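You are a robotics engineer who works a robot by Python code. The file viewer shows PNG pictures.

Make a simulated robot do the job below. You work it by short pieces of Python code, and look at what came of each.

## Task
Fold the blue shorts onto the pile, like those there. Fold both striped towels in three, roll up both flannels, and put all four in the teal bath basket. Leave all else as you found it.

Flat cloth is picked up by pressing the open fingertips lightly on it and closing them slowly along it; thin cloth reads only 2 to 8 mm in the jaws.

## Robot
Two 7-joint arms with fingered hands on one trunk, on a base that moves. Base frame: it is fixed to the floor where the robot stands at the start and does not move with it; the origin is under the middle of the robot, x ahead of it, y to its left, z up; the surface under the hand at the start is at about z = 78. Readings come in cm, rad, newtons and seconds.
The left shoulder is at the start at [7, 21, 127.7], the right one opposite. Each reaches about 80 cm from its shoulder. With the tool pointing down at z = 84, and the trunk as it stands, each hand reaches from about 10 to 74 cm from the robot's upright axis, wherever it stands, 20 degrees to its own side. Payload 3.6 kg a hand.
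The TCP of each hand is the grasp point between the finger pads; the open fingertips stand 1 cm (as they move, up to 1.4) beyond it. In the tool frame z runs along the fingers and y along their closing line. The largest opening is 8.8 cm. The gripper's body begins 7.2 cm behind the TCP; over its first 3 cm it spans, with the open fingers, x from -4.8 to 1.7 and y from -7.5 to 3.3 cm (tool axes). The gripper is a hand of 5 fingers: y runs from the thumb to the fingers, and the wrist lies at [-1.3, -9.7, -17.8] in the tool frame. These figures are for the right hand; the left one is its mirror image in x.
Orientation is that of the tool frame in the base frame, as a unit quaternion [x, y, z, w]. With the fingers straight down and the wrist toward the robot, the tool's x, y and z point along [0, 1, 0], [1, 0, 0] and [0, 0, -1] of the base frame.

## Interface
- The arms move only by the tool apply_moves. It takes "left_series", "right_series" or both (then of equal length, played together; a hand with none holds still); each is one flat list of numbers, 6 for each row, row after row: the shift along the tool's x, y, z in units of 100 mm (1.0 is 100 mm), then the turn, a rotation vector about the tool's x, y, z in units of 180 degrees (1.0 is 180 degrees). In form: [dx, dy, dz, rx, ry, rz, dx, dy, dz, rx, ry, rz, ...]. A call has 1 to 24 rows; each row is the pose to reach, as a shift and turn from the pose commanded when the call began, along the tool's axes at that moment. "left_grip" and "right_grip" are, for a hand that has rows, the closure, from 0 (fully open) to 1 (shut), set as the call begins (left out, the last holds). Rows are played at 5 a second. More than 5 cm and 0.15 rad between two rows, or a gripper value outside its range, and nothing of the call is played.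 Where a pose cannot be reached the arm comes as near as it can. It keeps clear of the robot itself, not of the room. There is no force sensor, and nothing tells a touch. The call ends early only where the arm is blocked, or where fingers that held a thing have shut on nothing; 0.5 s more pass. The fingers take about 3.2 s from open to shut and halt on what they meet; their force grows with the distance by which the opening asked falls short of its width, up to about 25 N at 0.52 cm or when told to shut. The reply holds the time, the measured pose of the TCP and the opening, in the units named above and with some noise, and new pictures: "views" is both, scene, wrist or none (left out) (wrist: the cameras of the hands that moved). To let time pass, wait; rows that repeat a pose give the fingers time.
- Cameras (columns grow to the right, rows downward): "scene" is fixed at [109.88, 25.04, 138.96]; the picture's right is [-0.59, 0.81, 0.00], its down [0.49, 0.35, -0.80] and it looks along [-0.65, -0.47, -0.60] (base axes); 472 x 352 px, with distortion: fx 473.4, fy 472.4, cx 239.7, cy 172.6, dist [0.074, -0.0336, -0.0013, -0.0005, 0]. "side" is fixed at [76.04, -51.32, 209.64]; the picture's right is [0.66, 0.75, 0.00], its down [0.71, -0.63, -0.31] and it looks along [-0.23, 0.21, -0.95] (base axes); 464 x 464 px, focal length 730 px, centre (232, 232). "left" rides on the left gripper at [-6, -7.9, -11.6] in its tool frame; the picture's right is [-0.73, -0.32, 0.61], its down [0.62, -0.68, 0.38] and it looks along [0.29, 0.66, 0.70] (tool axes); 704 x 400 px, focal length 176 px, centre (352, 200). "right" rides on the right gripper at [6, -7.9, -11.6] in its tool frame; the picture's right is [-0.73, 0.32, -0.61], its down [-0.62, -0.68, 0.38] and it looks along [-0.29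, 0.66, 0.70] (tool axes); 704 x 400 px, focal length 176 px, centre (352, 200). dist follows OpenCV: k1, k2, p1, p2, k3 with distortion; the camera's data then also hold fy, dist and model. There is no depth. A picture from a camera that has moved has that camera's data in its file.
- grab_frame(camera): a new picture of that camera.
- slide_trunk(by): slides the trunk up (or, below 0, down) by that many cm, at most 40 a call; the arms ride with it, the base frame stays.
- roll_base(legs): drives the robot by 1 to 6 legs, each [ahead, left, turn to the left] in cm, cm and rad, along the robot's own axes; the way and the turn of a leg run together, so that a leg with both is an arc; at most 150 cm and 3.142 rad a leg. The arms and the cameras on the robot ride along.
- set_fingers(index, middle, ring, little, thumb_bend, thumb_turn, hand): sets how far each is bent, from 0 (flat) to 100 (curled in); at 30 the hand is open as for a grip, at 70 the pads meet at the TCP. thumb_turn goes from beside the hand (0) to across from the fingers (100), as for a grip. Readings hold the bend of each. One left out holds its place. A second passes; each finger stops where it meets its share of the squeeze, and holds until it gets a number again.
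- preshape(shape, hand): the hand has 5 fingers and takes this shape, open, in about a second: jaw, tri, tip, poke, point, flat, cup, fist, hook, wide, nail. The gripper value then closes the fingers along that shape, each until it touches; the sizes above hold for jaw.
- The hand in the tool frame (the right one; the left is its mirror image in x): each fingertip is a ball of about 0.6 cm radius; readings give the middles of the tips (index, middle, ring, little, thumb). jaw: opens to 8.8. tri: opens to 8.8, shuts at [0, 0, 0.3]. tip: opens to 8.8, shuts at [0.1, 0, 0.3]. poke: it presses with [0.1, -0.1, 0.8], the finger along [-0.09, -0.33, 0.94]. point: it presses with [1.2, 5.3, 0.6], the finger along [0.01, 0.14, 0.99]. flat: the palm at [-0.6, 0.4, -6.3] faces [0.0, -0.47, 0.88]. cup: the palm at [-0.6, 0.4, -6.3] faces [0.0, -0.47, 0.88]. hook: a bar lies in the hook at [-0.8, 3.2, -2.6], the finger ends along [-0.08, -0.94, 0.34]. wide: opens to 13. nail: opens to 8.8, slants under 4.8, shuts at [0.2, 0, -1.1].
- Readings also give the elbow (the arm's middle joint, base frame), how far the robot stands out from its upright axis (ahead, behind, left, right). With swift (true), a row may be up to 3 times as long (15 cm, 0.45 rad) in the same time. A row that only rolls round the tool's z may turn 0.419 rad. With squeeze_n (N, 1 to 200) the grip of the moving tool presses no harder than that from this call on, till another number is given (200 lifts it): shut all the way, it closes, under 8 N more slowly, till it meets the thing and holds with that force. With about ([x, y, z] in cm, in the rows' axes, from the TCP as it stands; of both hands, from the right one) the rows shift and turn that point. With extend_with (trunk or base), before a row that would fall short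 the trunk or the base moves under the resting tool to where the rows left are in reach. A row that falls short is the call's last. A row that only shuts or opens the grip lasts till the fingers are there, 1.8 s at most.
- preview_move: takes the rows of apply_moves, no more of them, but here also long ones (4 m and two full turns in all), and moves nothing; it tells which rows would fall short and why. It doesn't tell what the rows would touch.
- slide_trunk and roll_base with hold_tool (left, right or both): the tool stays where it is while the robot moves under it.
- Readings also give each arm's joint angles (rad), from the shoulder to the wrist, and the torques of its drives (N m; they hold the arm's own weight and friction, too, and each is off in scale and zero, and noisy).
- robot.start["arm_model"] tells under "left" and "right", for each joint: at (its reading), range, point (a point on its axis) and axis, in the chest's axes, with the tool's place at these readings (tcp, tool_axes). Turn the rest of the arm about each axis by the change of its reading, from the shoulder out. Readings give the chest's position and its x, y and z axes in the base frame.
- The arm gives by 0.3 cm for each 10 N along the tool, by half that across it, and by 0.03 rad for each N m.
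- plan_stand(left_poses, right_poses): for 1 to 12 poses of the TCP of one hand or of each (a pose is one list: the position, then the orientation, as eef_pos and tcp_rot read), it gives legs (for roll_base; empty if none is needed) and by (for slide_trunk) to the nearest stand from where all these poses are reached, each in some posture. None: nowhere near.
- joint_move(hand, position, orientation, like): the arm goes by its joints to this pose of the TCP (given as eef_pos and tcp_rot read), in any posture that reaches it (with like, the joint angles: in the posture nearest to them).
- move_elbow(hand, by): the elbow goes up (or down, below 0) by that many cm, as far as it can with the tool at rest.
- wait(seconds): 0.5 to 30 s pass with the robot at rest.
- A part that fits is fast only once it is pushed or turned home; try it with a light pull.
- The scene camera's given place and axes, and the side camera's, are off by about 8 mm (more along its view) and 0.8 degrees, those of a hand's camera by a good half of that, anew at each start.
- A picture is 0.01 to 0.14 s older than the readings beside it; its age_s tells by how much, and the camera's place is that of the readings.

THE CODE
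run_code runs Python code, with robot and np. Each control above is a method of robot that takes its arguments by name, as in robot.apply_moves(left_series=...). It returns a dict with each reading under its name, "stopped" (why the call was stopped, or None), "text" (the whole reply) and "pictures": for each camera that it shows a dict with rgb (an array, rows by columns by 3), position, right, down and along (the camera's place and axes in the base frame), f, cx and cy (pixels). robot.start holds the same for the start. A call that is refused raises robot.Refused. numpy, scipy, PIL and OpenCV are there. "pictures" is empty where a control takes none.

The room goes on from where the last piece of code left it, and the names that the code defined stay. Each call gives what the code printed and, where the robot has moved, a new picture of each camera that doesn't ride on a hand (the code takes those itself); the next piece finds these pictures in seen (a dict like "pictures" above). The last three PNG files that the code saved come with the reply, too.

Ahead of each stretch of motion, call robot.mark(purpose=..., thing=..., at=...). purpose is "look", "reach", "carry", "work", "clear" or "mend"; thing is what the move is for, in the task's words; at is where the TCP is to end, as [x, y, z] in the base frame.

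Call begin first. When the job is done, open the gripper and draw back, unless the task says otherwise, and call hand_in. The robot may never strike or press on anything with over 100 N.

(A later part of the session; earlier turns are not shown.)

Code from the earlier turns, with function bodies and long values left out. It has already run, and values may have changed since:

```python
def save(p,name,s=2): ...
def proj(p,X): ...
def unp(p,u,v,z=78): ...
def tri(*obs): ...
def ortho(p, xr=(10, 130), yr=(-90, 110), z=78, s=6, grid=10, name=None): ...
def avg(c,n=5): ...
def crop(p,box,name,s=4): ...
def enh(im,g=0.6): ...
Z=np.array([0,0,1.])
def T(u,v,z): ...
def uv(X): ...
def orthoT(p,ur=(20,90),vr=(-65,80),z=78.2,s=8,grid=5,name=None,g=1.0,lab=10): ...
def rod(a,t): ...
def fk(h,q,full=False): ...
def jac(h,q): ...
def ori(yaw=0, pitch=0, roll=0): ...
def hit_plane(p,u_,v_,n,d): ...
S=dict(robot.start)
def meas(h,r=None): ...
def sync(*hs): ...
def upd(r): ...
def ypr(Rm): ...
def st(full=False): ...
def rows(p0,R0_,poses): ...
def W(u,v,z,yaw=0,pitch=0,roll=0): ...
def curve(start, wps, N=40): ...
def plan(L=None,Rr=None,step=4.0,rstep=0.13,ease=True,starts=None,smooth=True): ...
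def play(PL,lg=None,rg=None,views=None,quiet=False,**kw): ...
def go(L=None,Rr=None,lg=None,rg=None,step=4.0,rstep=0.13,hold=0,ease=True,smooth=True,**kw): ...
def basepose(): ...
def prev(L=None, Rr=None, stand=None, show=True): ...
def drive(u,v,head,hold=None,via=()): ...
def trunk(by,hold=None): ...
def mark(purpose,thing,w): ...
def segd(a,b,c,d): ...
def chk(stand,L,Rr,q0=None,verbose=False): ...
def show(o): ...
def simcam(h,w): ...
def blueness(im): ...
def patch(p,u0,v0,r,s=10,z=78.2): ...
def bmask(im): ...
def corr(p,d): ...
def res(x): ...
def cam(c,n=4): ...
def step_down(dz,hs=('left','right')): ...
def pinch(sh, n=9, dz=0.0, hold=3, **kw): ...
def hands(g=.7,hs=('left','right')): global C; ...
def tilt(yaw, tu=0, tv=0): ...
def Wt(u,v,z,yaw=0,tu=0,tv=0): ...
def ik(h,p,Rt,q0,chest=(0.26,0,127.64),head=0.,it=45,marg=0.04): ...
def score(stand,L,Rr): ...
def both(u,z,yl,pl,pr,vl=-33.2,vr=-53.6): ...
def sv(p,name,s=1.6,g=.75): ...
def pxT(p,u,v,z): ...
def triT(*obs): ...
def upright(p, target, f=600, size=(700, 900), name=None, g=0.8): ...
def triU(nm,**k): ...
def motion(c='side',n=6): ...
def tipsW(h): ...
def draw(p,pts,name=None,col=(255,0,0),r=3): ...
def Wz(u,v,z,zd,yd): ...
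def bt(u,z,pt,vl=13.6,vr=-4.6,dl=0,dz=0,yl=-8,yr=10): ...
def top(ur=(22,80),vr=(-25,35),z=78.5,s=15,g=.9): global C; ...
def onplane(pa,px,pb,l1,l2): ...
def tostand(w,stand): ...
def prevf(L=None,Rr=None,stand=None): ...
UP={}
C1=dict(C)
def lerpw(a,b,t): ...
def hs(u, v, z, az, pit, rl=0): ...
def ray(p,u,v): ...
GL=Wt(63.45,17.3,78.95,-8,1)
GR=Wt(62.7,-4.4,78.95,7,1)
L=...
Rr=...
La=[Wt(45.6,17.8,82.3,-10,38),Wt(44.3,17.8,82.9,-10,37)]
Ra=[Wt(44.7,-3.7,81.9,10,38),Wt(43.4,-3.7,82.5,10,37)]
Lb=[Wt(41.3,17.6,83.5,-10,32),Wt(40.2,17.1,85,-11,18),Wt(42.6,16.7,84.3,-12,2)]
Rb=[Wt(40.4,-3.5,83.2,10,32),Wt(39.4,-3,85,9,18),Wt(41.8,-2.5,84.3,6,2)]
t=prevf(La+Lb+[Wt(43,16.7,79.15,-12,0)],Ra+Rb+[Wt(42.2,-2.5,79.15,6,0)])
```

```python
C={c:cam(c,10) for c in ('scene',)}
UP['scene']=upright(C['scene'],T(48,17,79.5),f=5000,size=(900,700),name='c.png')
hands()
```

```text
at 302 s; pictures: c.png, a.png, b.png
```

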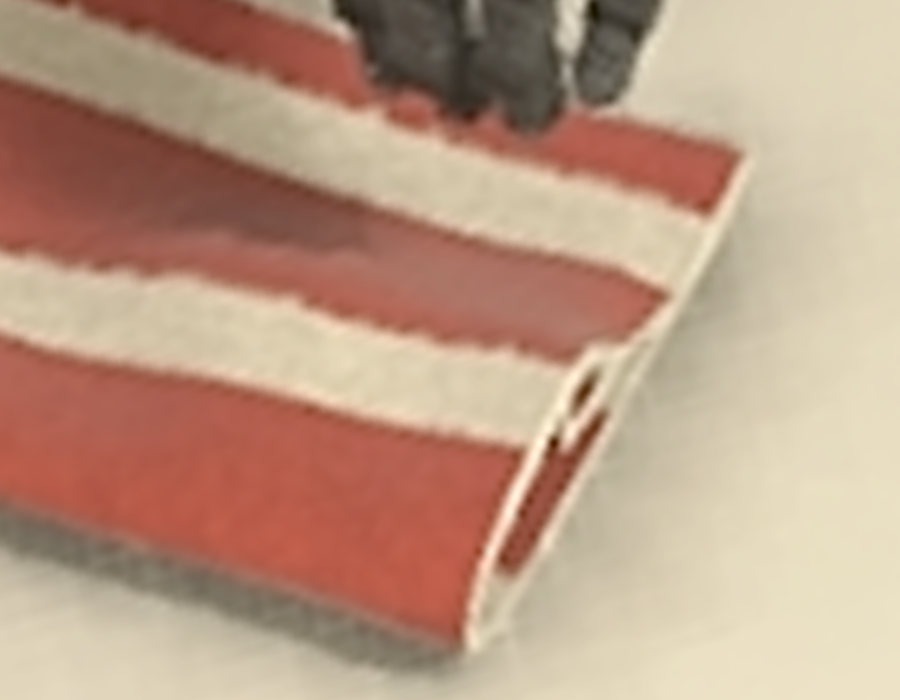

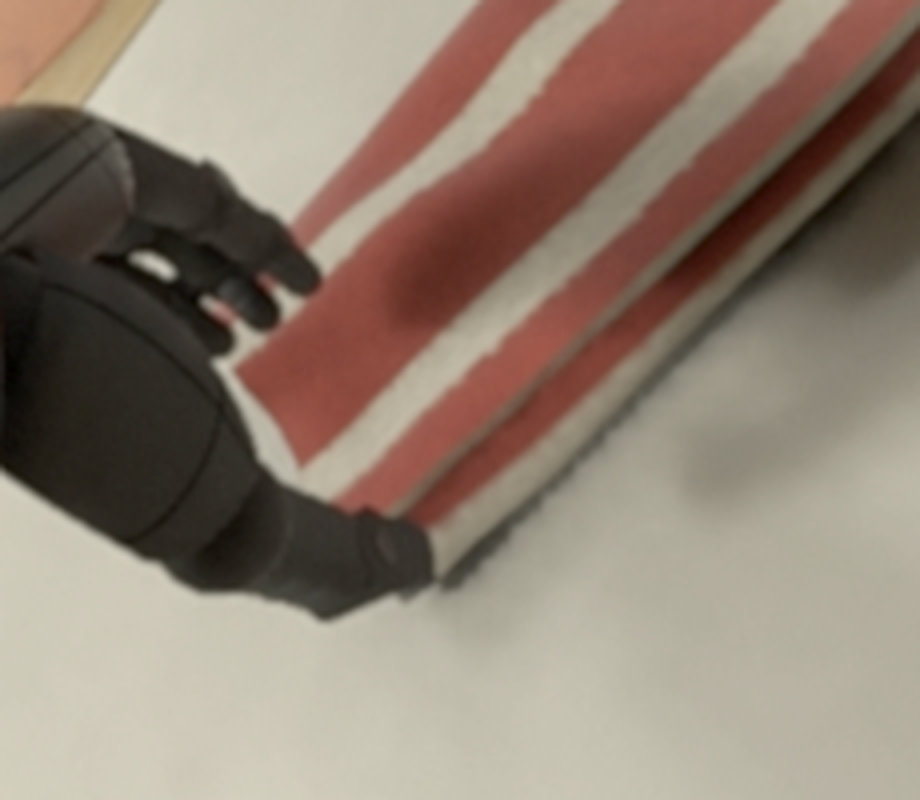

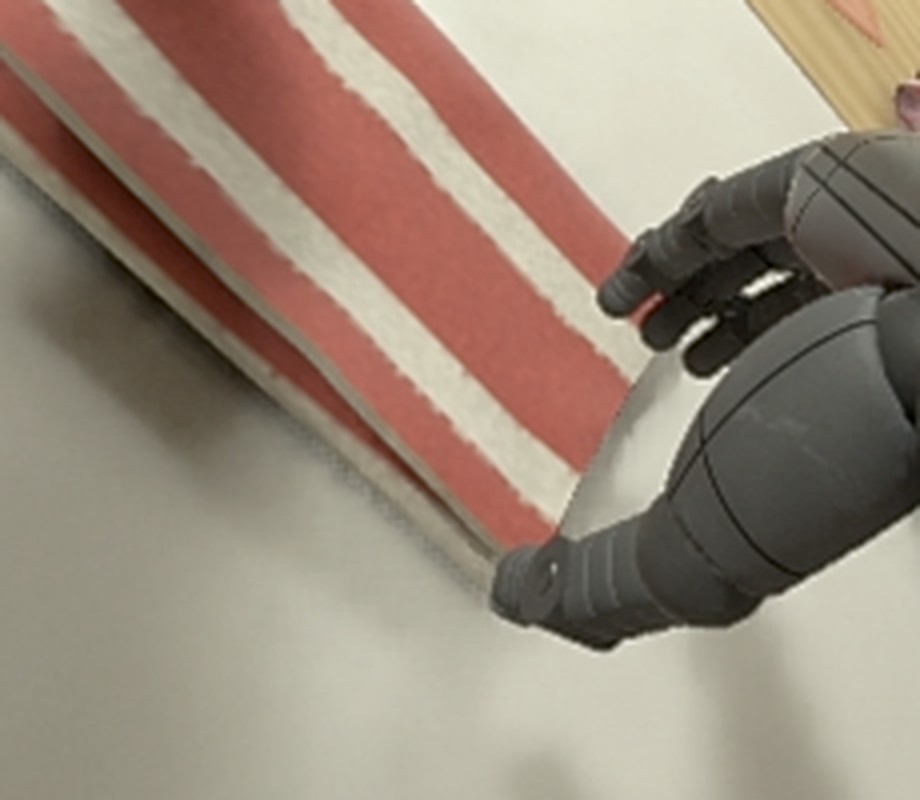

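```python
GL=Wt(42.5,16.6,79.15,-13,0);GR=Wt(41.6,-2.6,79.15,1,0)
t=prevf([GL],[GR]);print(t)
mark('reach','red striped towel',GL)
go([Wt(42.5,16.6,81.5,-13,0),GL],[Wt(41.6,-2.6,81.5,1,0),GR],step=1.6,quiet=True)
pinch({'left':2.2,'right':2.2},n=11,hold=2,quiet=True)
st(True)
hands()
C={c:cam(c,4) for c in ('scene',)}
UP['scene']=upright(C['scene'],T(47,8,79.5),f=2400,size=(900,700),name='c.png')
```

```text
ok
left uvz [44.71 15.97 79.66] ypr [-13.2   0.5  -0.3] err [ 0.06 -0.14  0.51] gap 0.36 elbow [ 20.  43. 106.] q [ 0.67  0.63 -1.34  1.69  0.23 -0.94  1.08]
   bend [66.0, 67.0, 70.0, 71.0, 69.0, 100.0] tips [[-0.29, 1.0, 0.41], [0.74, 1.05, 0.32], [2.29, 0.59, 0.11], [3.56, 0.48, -1.06], [-0.22, -0.87, 0.3]] tau [5.39, 3.24, 1.49, -0.2, 0.31, -0.78, 0.04]
right uvz [43.78 -2.62 79.62] ypr [ 1.2  0.4 -0.1] err [-0.02 -0.06  0.47] gap 0.15 elbow [ 10. -20.  97.] q [ 0.13  0.22 -0.59  1.71 -0.13 -1.15  0.65]
   bend [67.0, 71.0, 71.0, 46.0, 68.0, 100.0] tips [[0.55, 0.48, 0.46], [-0.84, 0.44, 0.22], [-2.4, 0.16, -0.01], [-3.62, 3.42, -1.03], [0.01, -1.03, 0.33]] tau [2.69, 1.3, -0.03, 2.06, 0.48, -0.7, -0.16]
t 306.5 base uv [-3.7  5.7] head 0.2 chest z 126.38 stopped None
at 307 s; pictures: scene, side, a.png, b.png, c.png
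```

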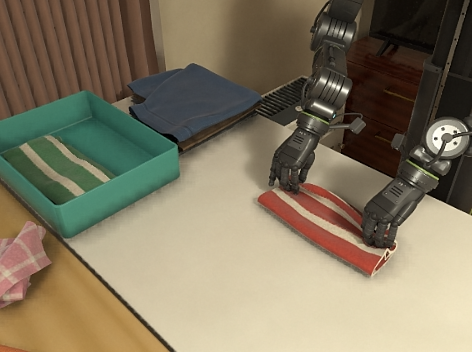

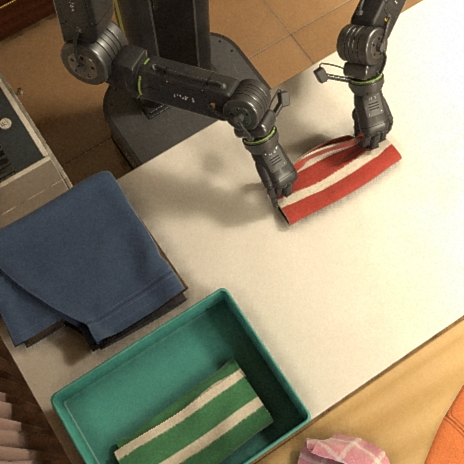

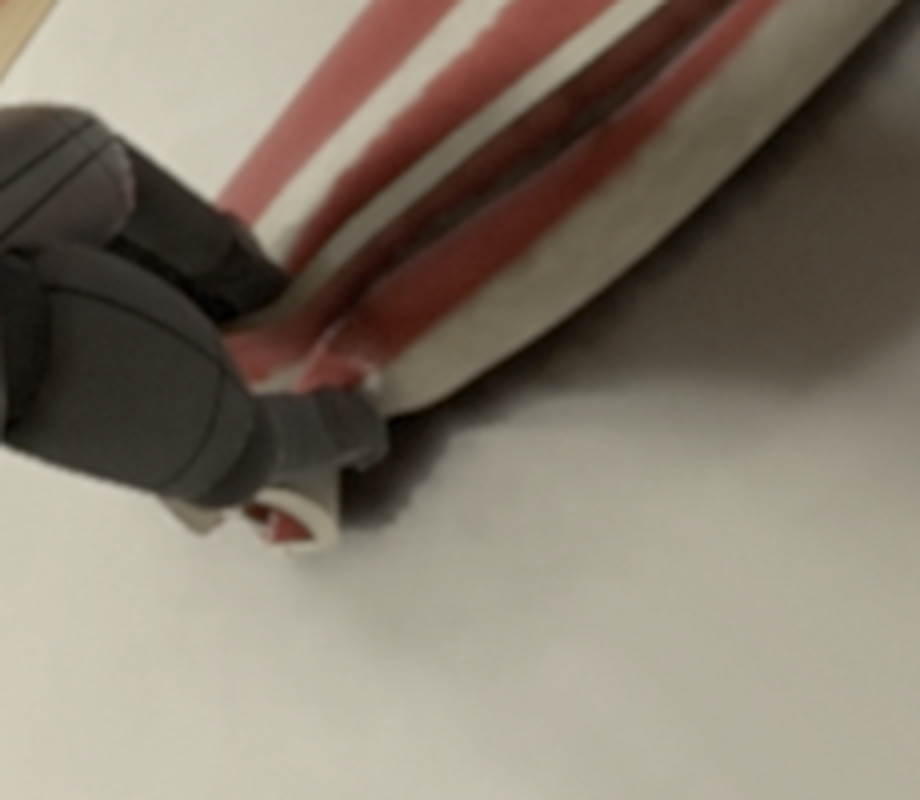

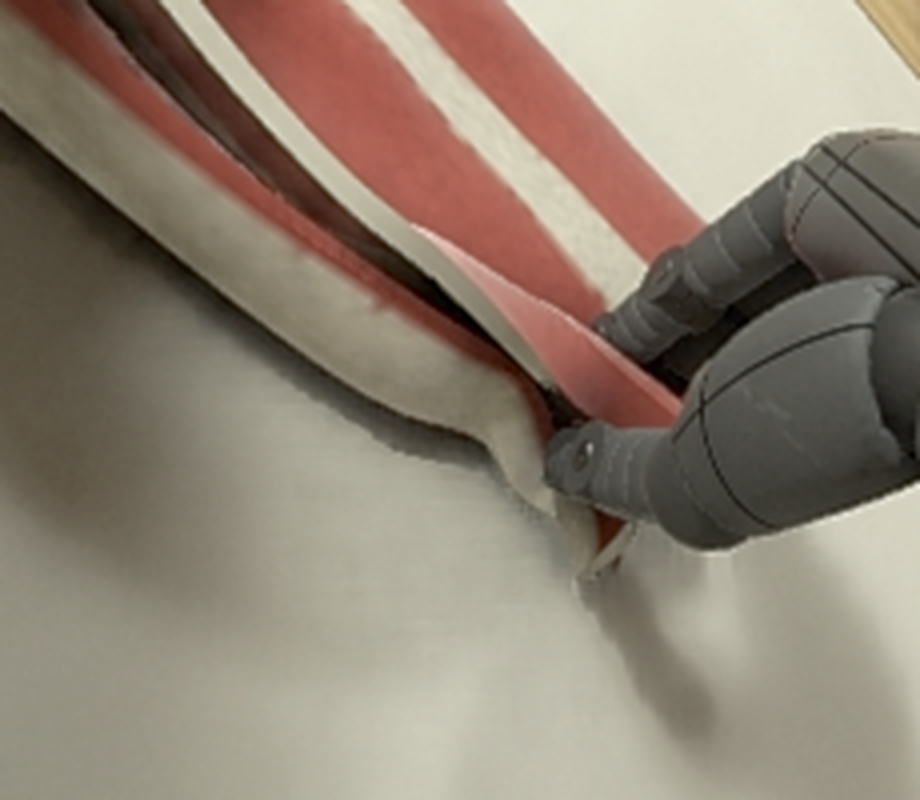

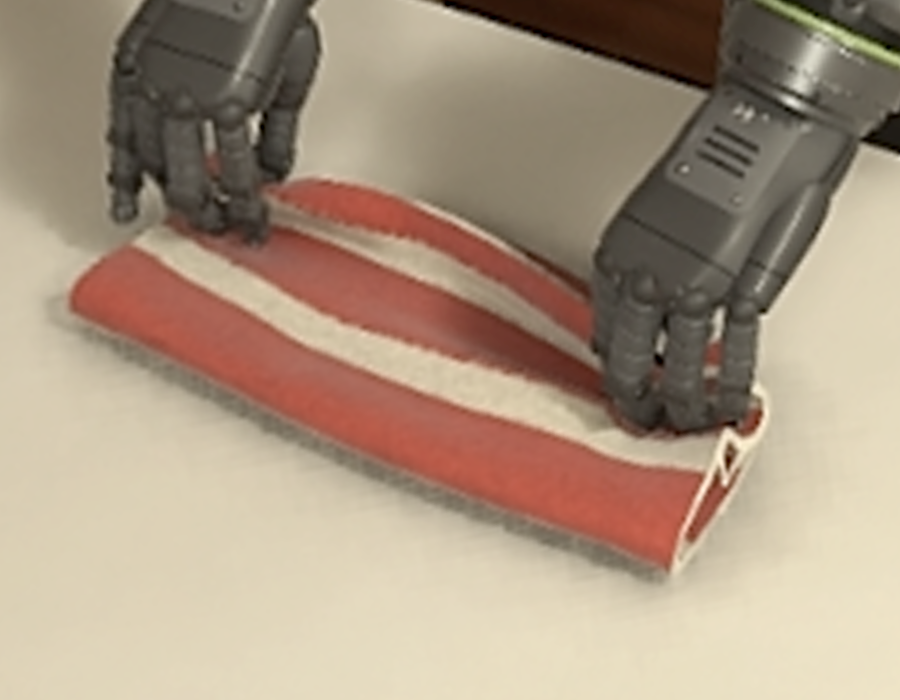

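```python
bs=(16,-8,-20,S['chest position'][2])
Le=tostand([Wt(74,-31.9,99,-12,28)],bs)[0];Re=tostand([Wt(74,-50.8,99,1,28)],bs)[0]
print(uv(Le[0]),uv(Re[0]),ypr(Le[1]),ypr(Re[1]))
L=[Wt(45.6,16.1,83,-13,2),Wt(48.5,14.5,91,-9,10),Le]
Rr=[Wt(44.9,-2.6,83,1,2),Wt(49.5,-4.3,91,5,10),Re]
t=prevf(L,Rr);print(t)
DL=[Wt(77.6,-31.9,95.5,-12,26),Wt(77.6,-31.9,90.3,-12,24),Wt(75,-31.9,87.3,-12,22),Wt(70.8,-31.9,83.3,-12,21)]
DR=[Wt(77.6,-50.8,95.5,1,26),Wt(77.6,-50.8,90.3,1,24),Wt(75,-50.8,87.3,1,22),Wt(70.8,-50.8,83.3,1,21)]
print(prevf(L+tostand(DL,bs),Rr+tostand(DR,bs)))
```

```text
[59.0226409   3.31297646 99.        ] [ 65.56021661 -14.42032847  99.        ] [ 6.70140103 27.33630212  6.30835371] [21.36949465 27.99536018 -0.53166718]
ok
ok
at 307 s; pictures: scene, side
```

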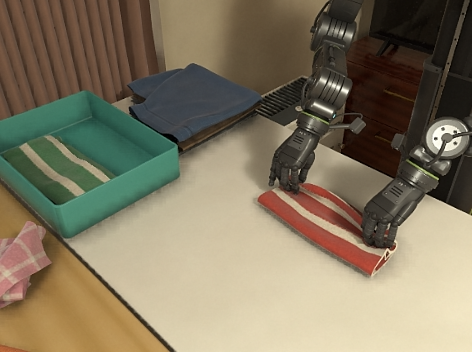

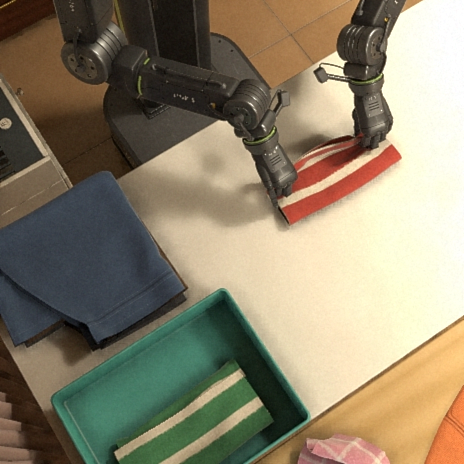

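```python
mark('carry','red striped towel',DL[-1])
go(L,Rr,step=2.5,quiet=True)
st(True)
C={c:cam(c,3) for c in ('scene','left','right')}
M0=(meas('left')[0]+meas('right')[0])/2-Z*4
UP['scene']=upright(C['scene'],M0,f=1900,size=(900,700),name='c.png')
upright(C['left'],M0,f=380,size=(900,700),name='a.png');upright(C['right'],M0,f=380,size=(900,700),name='b.png');
```

```text
left uvz [59.05  3.32 99.  ] ypr [ 6.8 27.4  6. ] err [0.02 0.01 0.  ] gap 0.19 elbow [ 33.  27. 121.] q [ 1.42  0.09 -1.89  1.4   0.31 -1.42  1.79]
   bend [62.0, 64.0, 70.0, 71.0, 70.0, 100.0] tips [[-0.72, 1.2, 0.5], [1.03, 1.13, 0.49], [2.29, 0.59, 0.11], [3.66, 0.43, -1.01], [-0.15, -0.58, 0.21]] tau [15.4, -0.31, 5.99, -0.02, -0.79, -0.28, 0.14]
right uvz [ 65.43 -14.49  99.05] ypr [21.4 27.9 -0.4] err [-0.13 -0.07  0.05] gap 0.0 elbow [ 22. -29. 106.] q [ 0.65  0.53 -0.49  1.4   0.75 -0.66 -0.05]
   bend [65.0, 68.0, 71.0, 46.0, 69.0, 100.0] tips [[0.66, 0.79, 0.58], [-0.66, 0.75, 0.43], [-2.33, 0.05, 0.11], [-3.62, 3.42, -1.03], [0.06, -0.72, 0.24]] tau [12.93, 3.78, 3.97, 4.66, 0.0, 0.76, -0.09]
t 310.9 base uv [-3.7  5.7] head 0.2 chest z 126.39 stopped None
at 311 s; pictures: scene, side, c.png, a.png, b.png
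```

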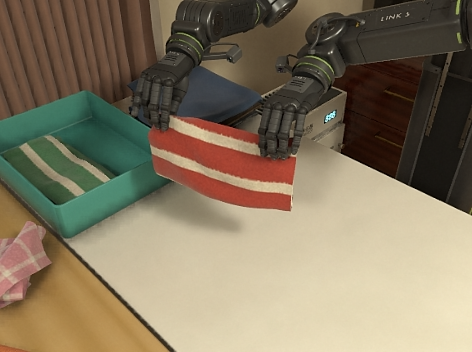

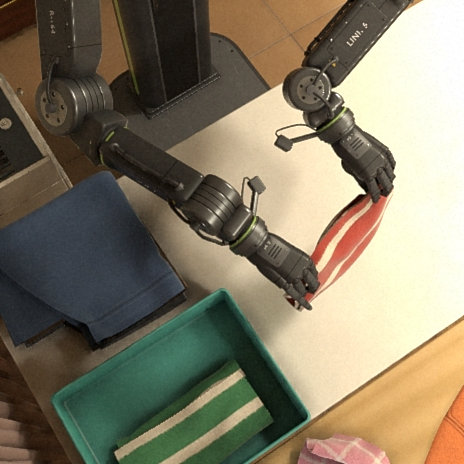

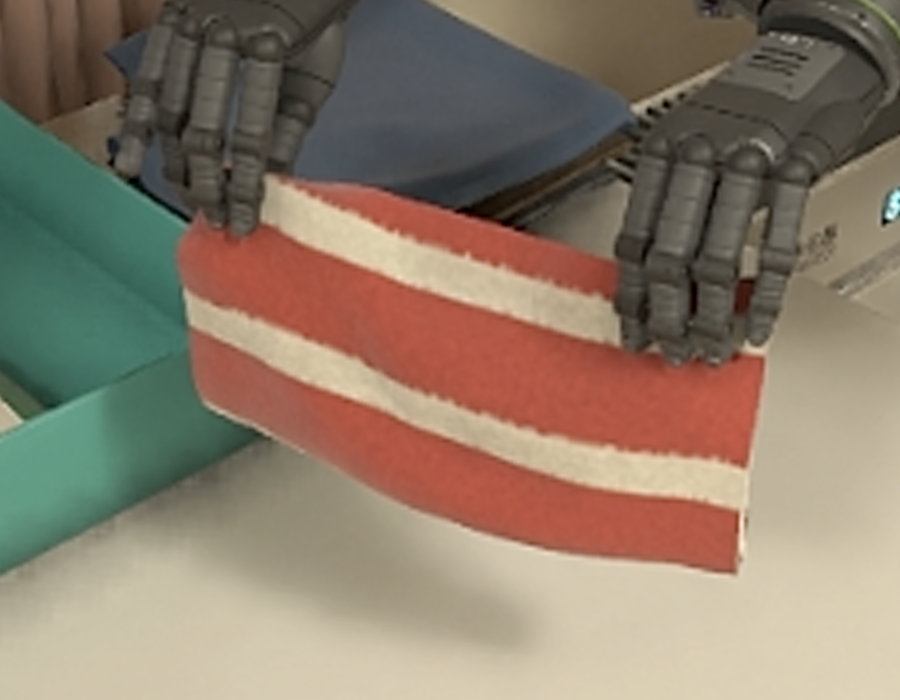

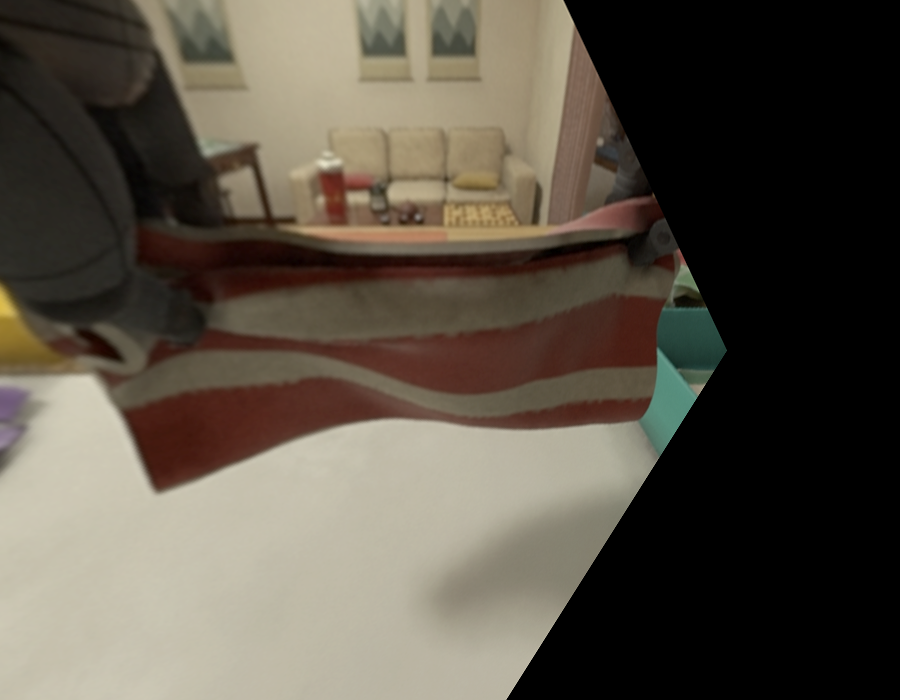

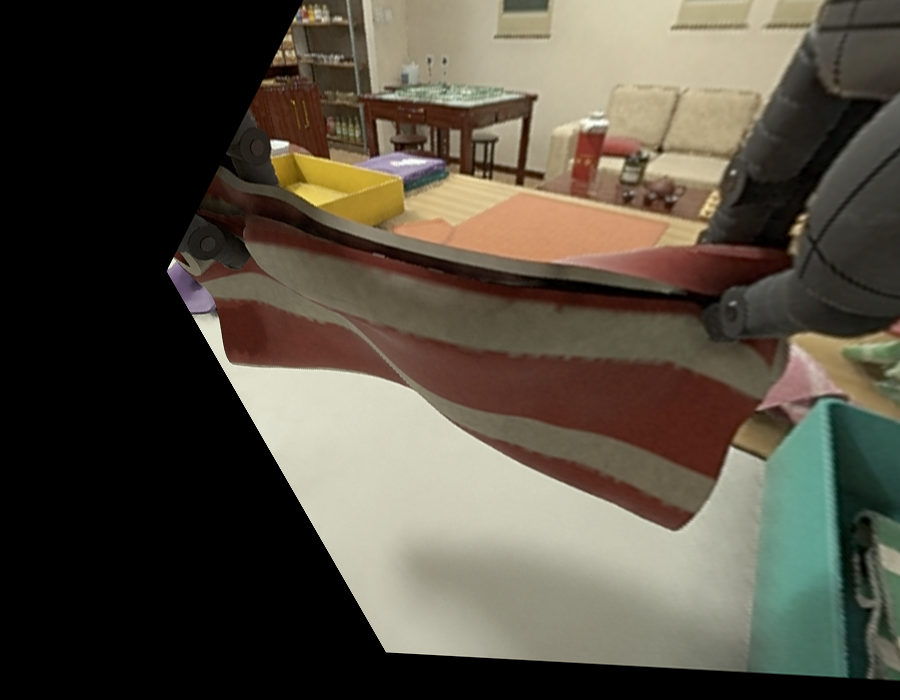

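```python
drive(16,-8,-20)
C={c:cam(c,2) for c in ('scene','side','left','right')}
M0=T(74,-41,92)
UP['scene']=upright(C['scene'],M0,f=2200,size=(900,700),name='a.png')
UP['side']=upright(C['side'],M0,f=2600,size=(900,700),name='b.png')
UP['left']=upright(C['left'],M0,f=350,size=(900,700),name='c.png')
```

```text
left uvz [ 73.59 -31.87  98.97] ypr [-13.3  27.4   6. ] err [0. 0. 0.] gap 0.18 elbow [ 58.  -1. 121.] q [ 1.42  0.09 -1.89  1.4   0.31 -1.42  1.79]
right uvz [ 73.48 -50.81  99.06] ypr [ 1.3 27.9 -0.5] err [0. 0. 0.] gap 0.0 elbow [ 27. -50. 106.] q [ 0.65  0.52 -0.5   1.4   0.75 -0.66 -0.05]
t 313.6 base uv [15.5 -7.6] head -19.9 chest z 126.39 stopped None
at 314 s; pictures: scene, side, a.png, b.png, c.png
```

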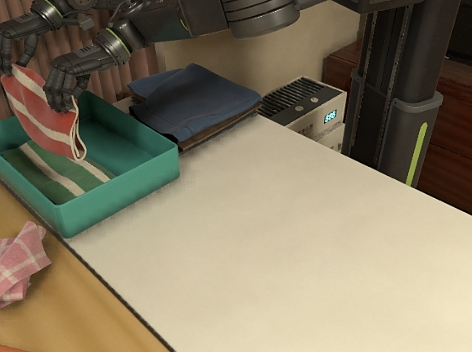

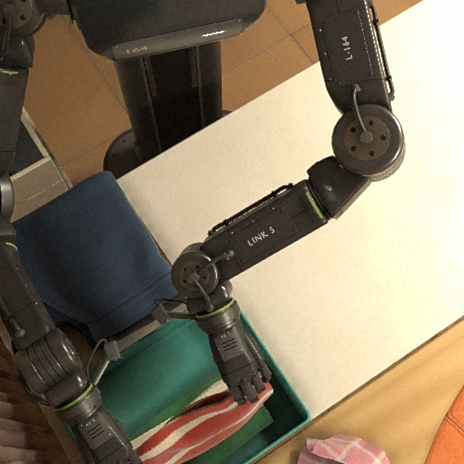

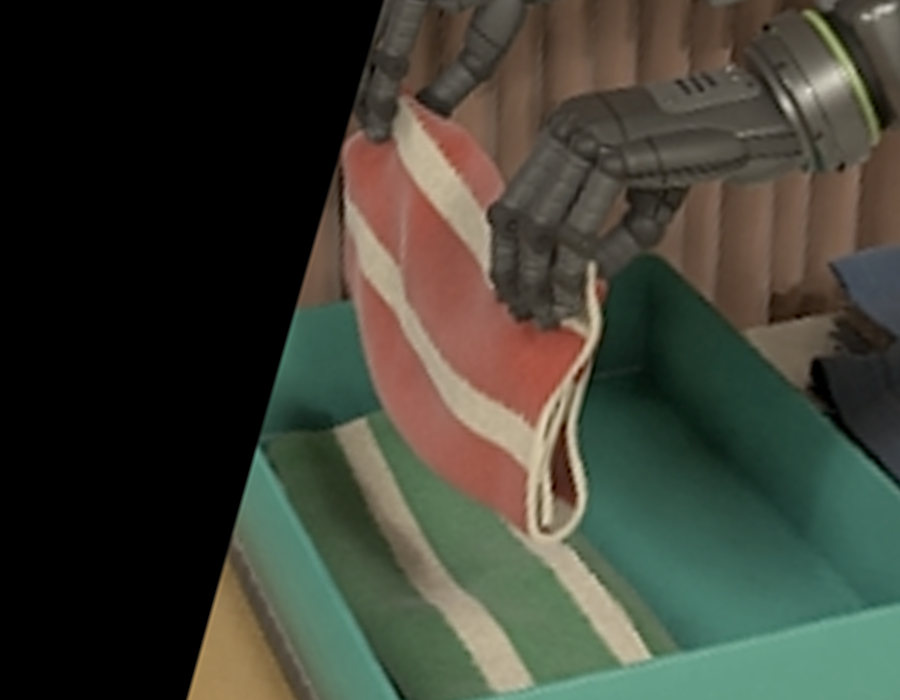

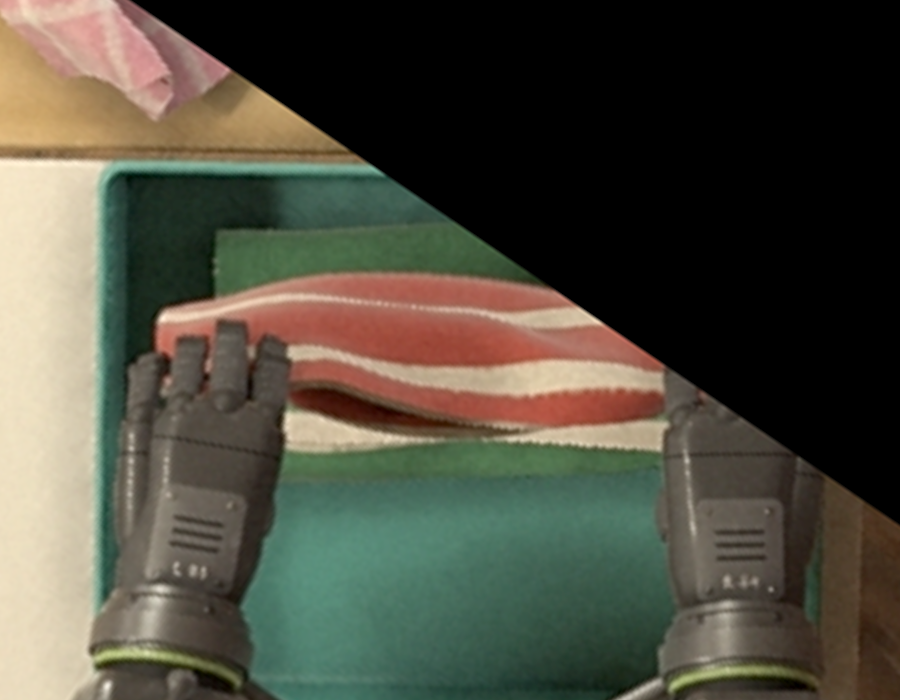

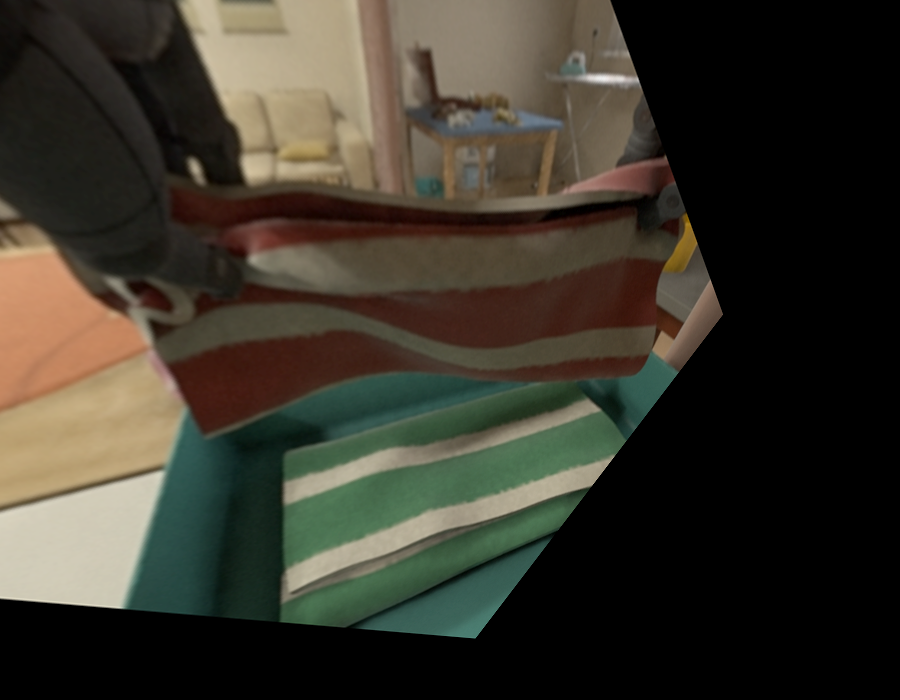

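```python
triU('bottom left',scene=(566,538),left=(205,436))
triU('green far left',side=(218,230),left=(285,452))
triU('green far right',scene=(266,436),left=(565,382))
triU('green near left',side=(232,482),left=(283,625))
o_=UP['left']['position'];d_=ray(UP['left'],640,375)
for t in np.arange(20,32,2.): X=o_+d_*t;print(t,uv(X).round(1),proj(UP['scene'],X).round(0))
```

```text
bottom left [ 74. -28.  90.] [0.06 0.06]
green far left [ 79.1 -29.3  80.7] [0.25 0.25]
green far right [ 78.7 -54.6  80.6] [0.4 0.4]
green near left [ 66.8 -30.1  83.6] [0.31 0.31]
20.0 [ 68.7 -49.2  92.3] [491. 250.]
22.0 [ 69.5 -50.5  91.1] [465. 265.]
24.0 [ 70.4 -51.8  89.8] [440. 279.]
26.0 [ 71.3 -53.2  88.6] [415. 293.]
28.0 [ 72.1 -54.5  87.3] [390. 307.]
30.0 [ 73.  -55.8  86.1] [367. 320.]
at 314 s; pictures: none, as the robot has not moved
```

```python
vl,vr=-32.5,-51.4
DL=[Wt(77.0,vl,94.5,-12,26),Wt(77.2,vl,90.2,-12,24),Wt(74.9,vl,87.2,-12,22),Wt(70.7,vl,83.4,-12,21)]
DR=[Wt(77.0,vr,94.5,1,26),Wt(77.2,vr,90.2,1,24),Wt(74.9,vr,87.2,1,22),Wt(70.7,vr,83.4,1,21)]
t=prevf(DL,DR);print(t)
if t=='ok':
    mark('carry','red striped towel',DL[-1])
    go(DL,DR,step=1.7)
    top((50,90),(-65,-15),81.5,16)
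    C['scene']=cam('scene',4)
    UP['scene']=upright(C['scene'],T(72,-41,82),f=2400,size=(900,700),name='c.png')
```

```text
ok
left uvz [ 70.76 -32.53  83.39] ypr [-12.7  20.8   4.7] err [ 0.06 -0.03 -0.01] gap 0.18 elbow [ 51.  -3. 108.] q [ 0.95 -0.03 -1.65  1.   -0.04 -1.21  1.69]
right uvz [ 70.74 -51.4   83.38] ypr [ 1.3 21.1 -0.3] err [ 0.04  0.   -0.02] gap 0.0 elbow [ 27. -47. 104.] q [ 0.58  0.45 -0.6   1.04  0.98 -0.4  -0.37]
t 317.0 base uv [15.5 -7.6] head -19.9 chest z 126.39 stopped None
at 317 s; pictures: scene, side, a.png, b.png, c.png
```

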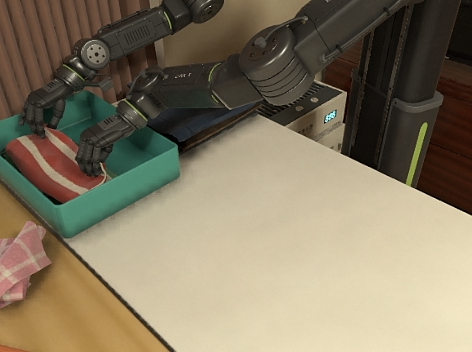

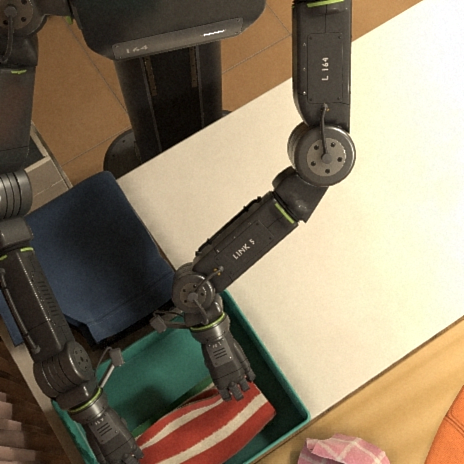

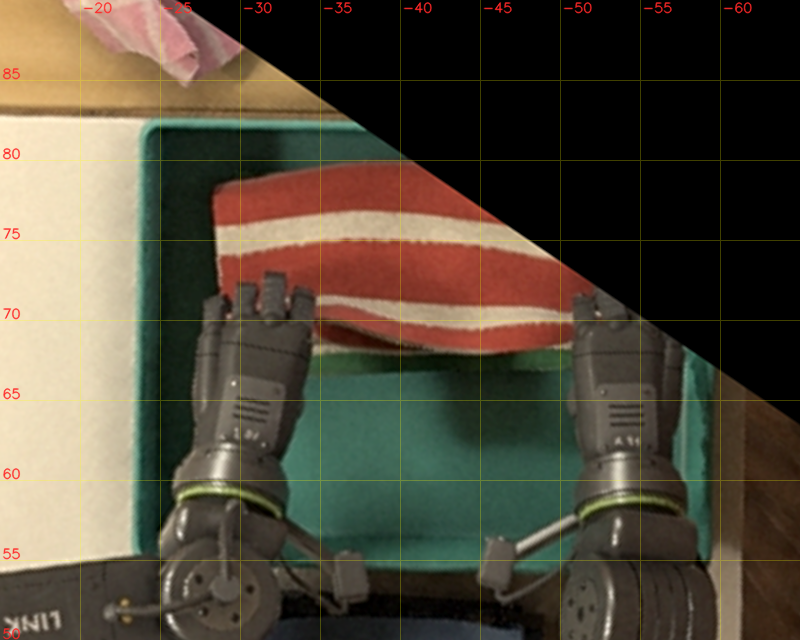

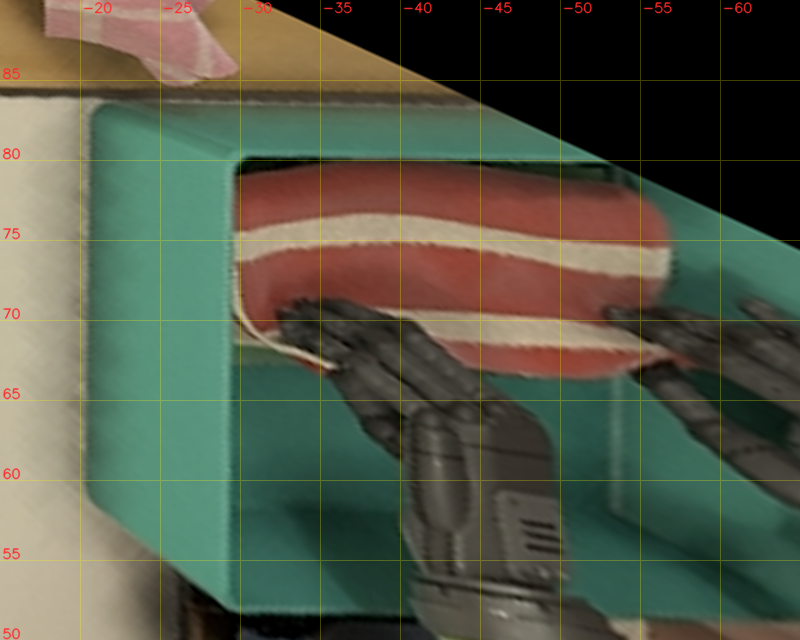

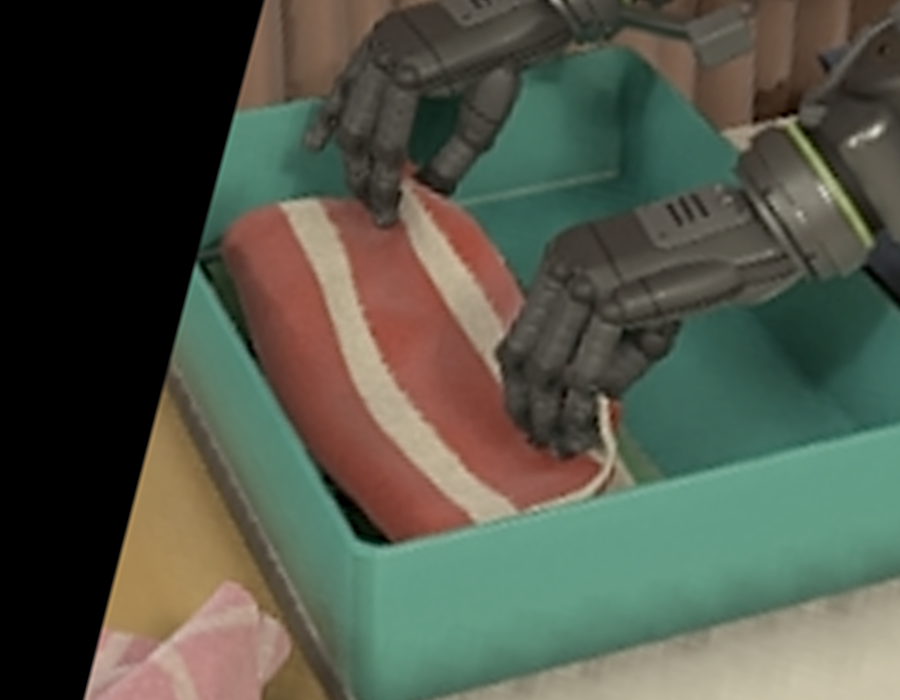

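```python
L=[Wt(69.2,vl,83.2,-12,20),Wt(67.4,vl,83.9,-12,18),Wt(66.6,-32,87.5,-12,16),Wt(66.5,-30,94,-12,16)]
Rr=[Wt(69.2,vr,83.2,1,20),Wt(67.4,vr,83.9,1,18),Wt(66.6,-51,87.5,0,16),Wt(65,-50,94,-3,16)]
t=prevf(L,Rr);print(t)
mark('clear','red striped towel',L[-1])
P1=plan(L[:2],Rr[:2],step=0.45,ease=False)
P2=plan(L[2:],Rr[2:],step=2.5,starts={'left':L[1],'right':Rr[1]})
play({h:P1[h]+P2[h] for h in P1},0.5,0.5)
top((50,90),(-65,-15),81.5,16)
C['scene']=cam('scene',4)
UP['scene']=upright(C['scene'],T(72,-41,82),f=2400,size=(900,700),name='b.png')
C['left']=cam('left',4)
UP['left']=upright(C['left'],T(72,-41,82),f=450,size=(900,700),name='c.png')
```

```text
ok
left uvz [ 66.56 -29.99  93.95] ypr [-12.4  15.7   3.2] err [ 0.06  0.01 -0.05] gap 4.41 elbow [ 58.  -1. 122.] q [ 1.46  0.09 -2.02  1.58  0.52 -1.41  1.96]
right uvz [ 65.01 -50.01  94.  ] ypr [-3.1 16.   0.8] err [ 0.01 -0.01  0.  ] gap 4.37 elbow [ 22. -50. 104.] q [ 0.43  0.61 -0.42  1.66  0.62 -0.88  0.14]
t 320.3 base uv [15.5 -7.6] head -19.9 chest z 126.35 stopped None
at 320 s; pictures: scene, side, a.png, b.png, c.png
```

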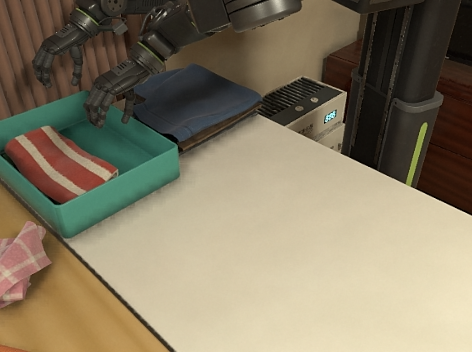

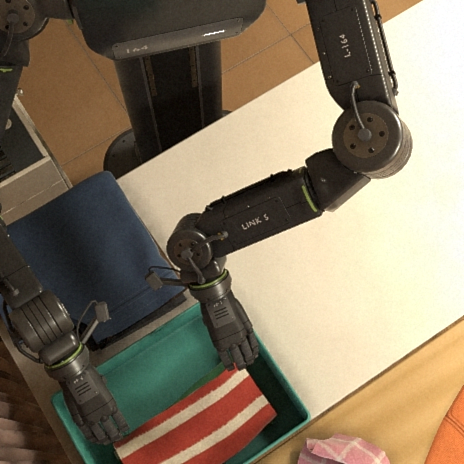

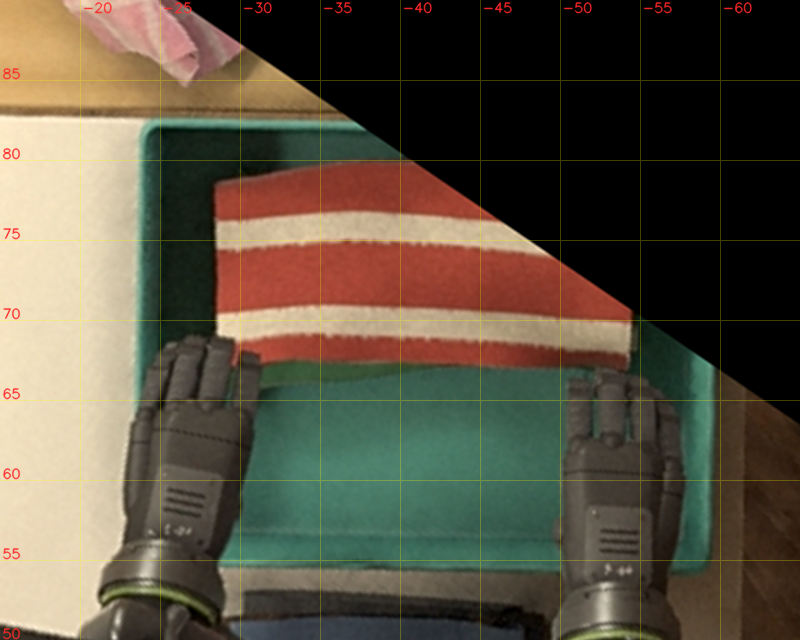

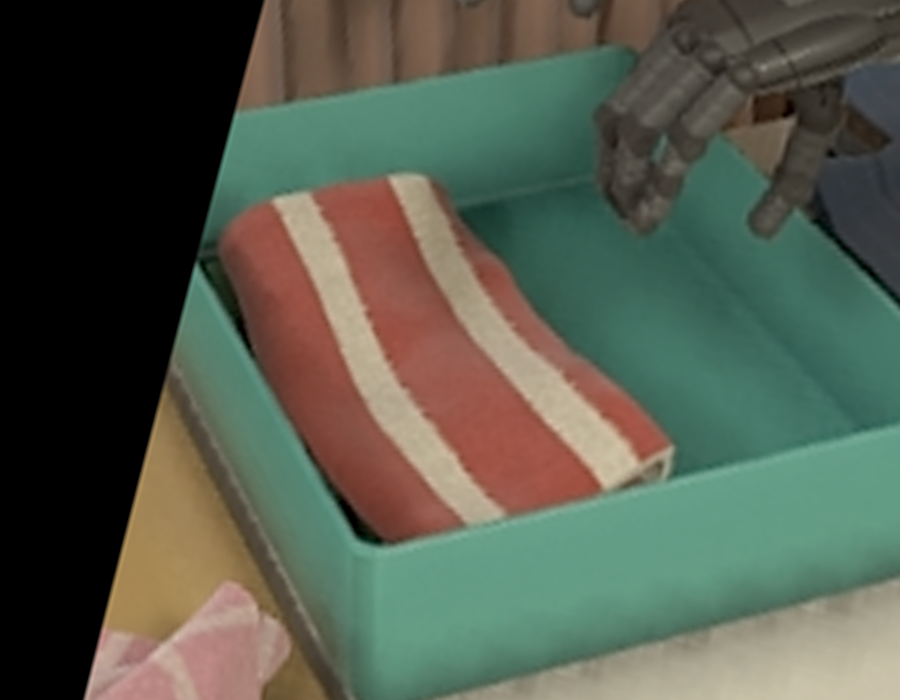

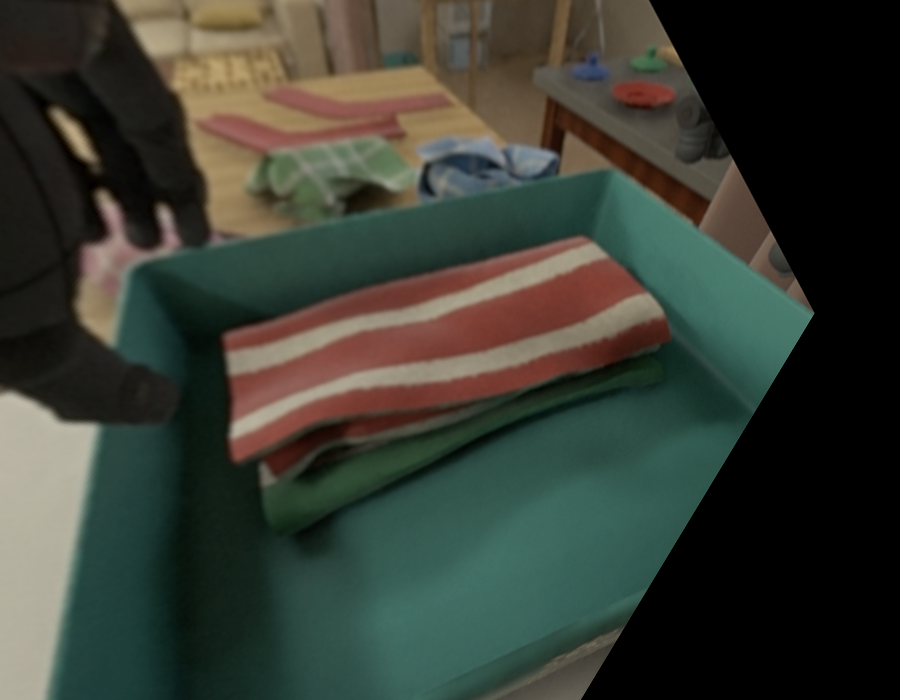

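```python
C={c:cam(c,8) for c in ('left','right','scene')}
UP['left']=upright(C['left'],T(69,-36,81.5),f=900,size=(1000,700),name='a.png',g=.6)
UP['right']=upright(C['right'],T(69,-44,81.5),f=650,size=(1000,700),name='b.png',g=.6)
UP['scene']=upright(C['scene'],T(69,-30,82),f=6000,size=(900,700),name='c.png')
```

```text
at 320 s; pictures: a.png, b.png, c.png
```

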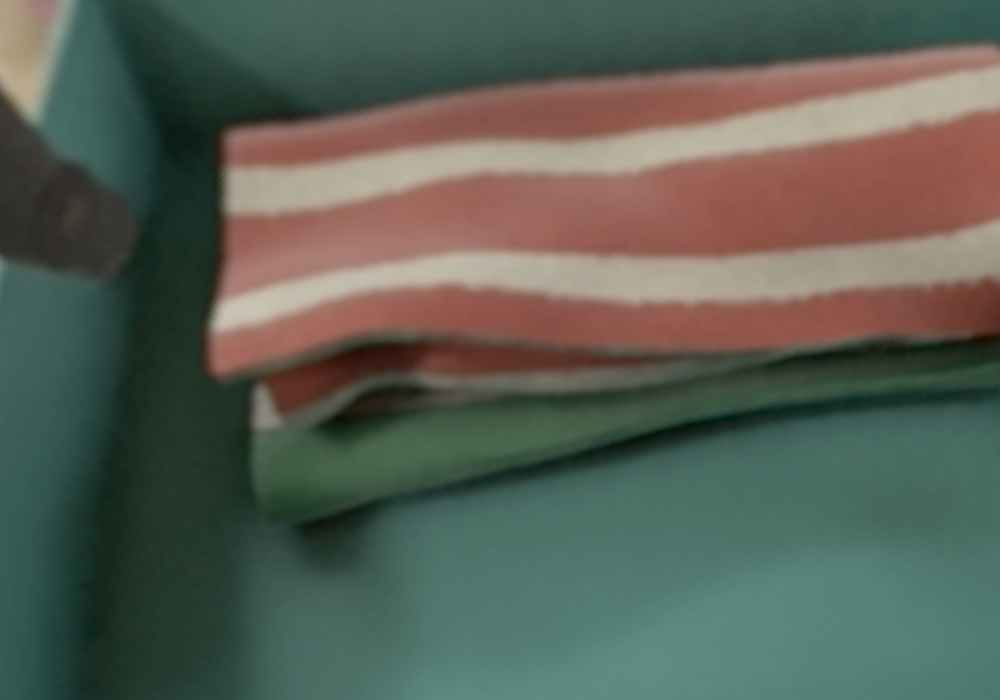

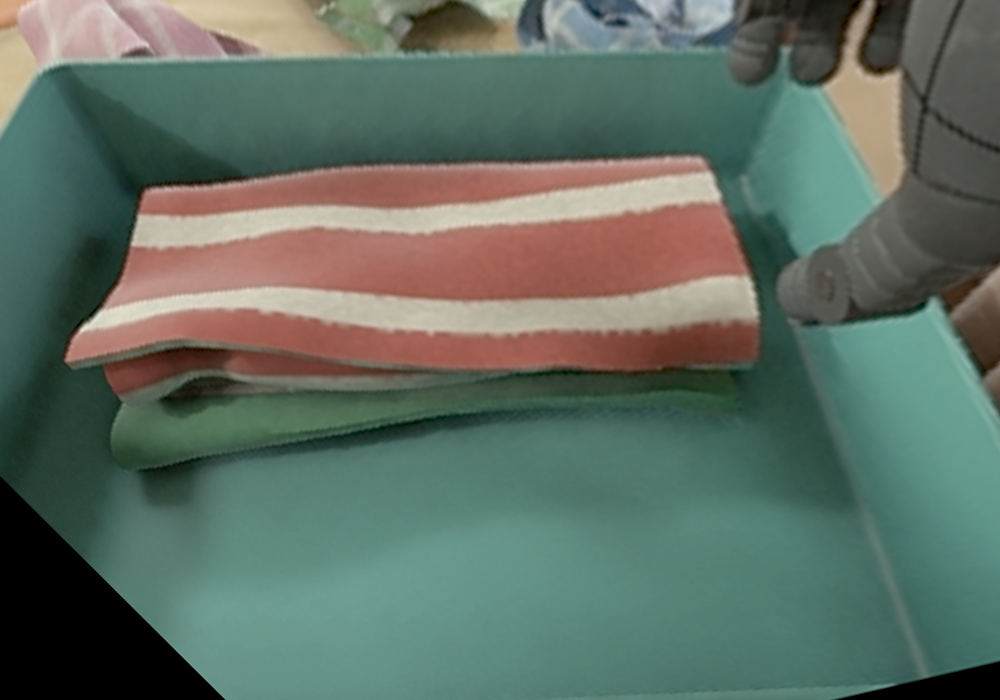

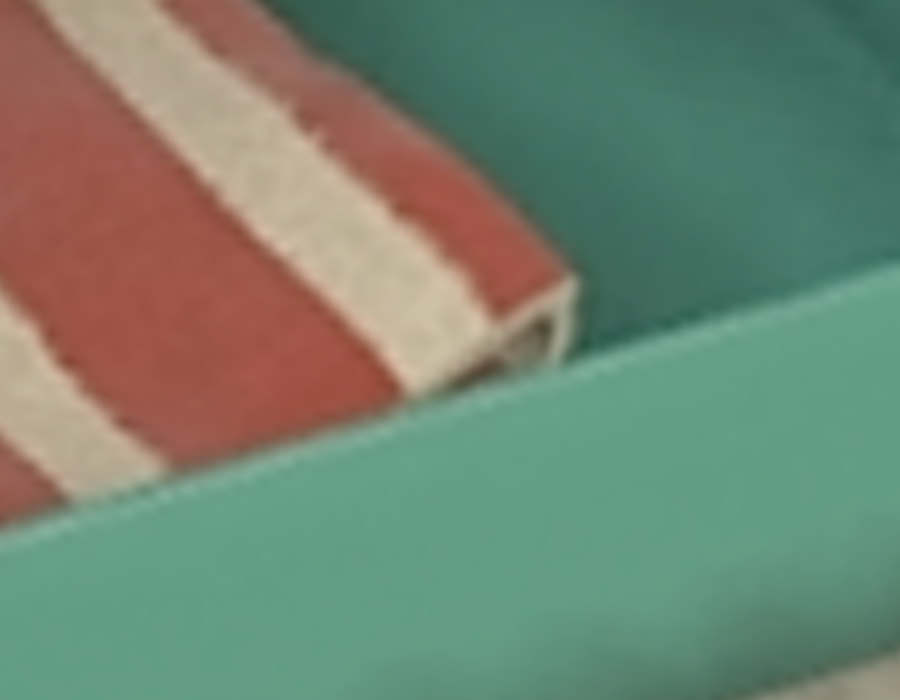

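```python
UP['left']=upright(C1['left'],T(66,45,79.5),f=800,size=(1000,800),name='a.png',g=.65)
UP['right']=upright(C1['right'],T(64,47,79.5),f=1000,size=(1100,800),name='b.png',g=.7)
orthoT(C1['right'],(42,84),(28,66),z=78.6,s=22,name='c.png',g=.7)
```

```text
at 320 s; pictures: a.png, b.png, c.png
```

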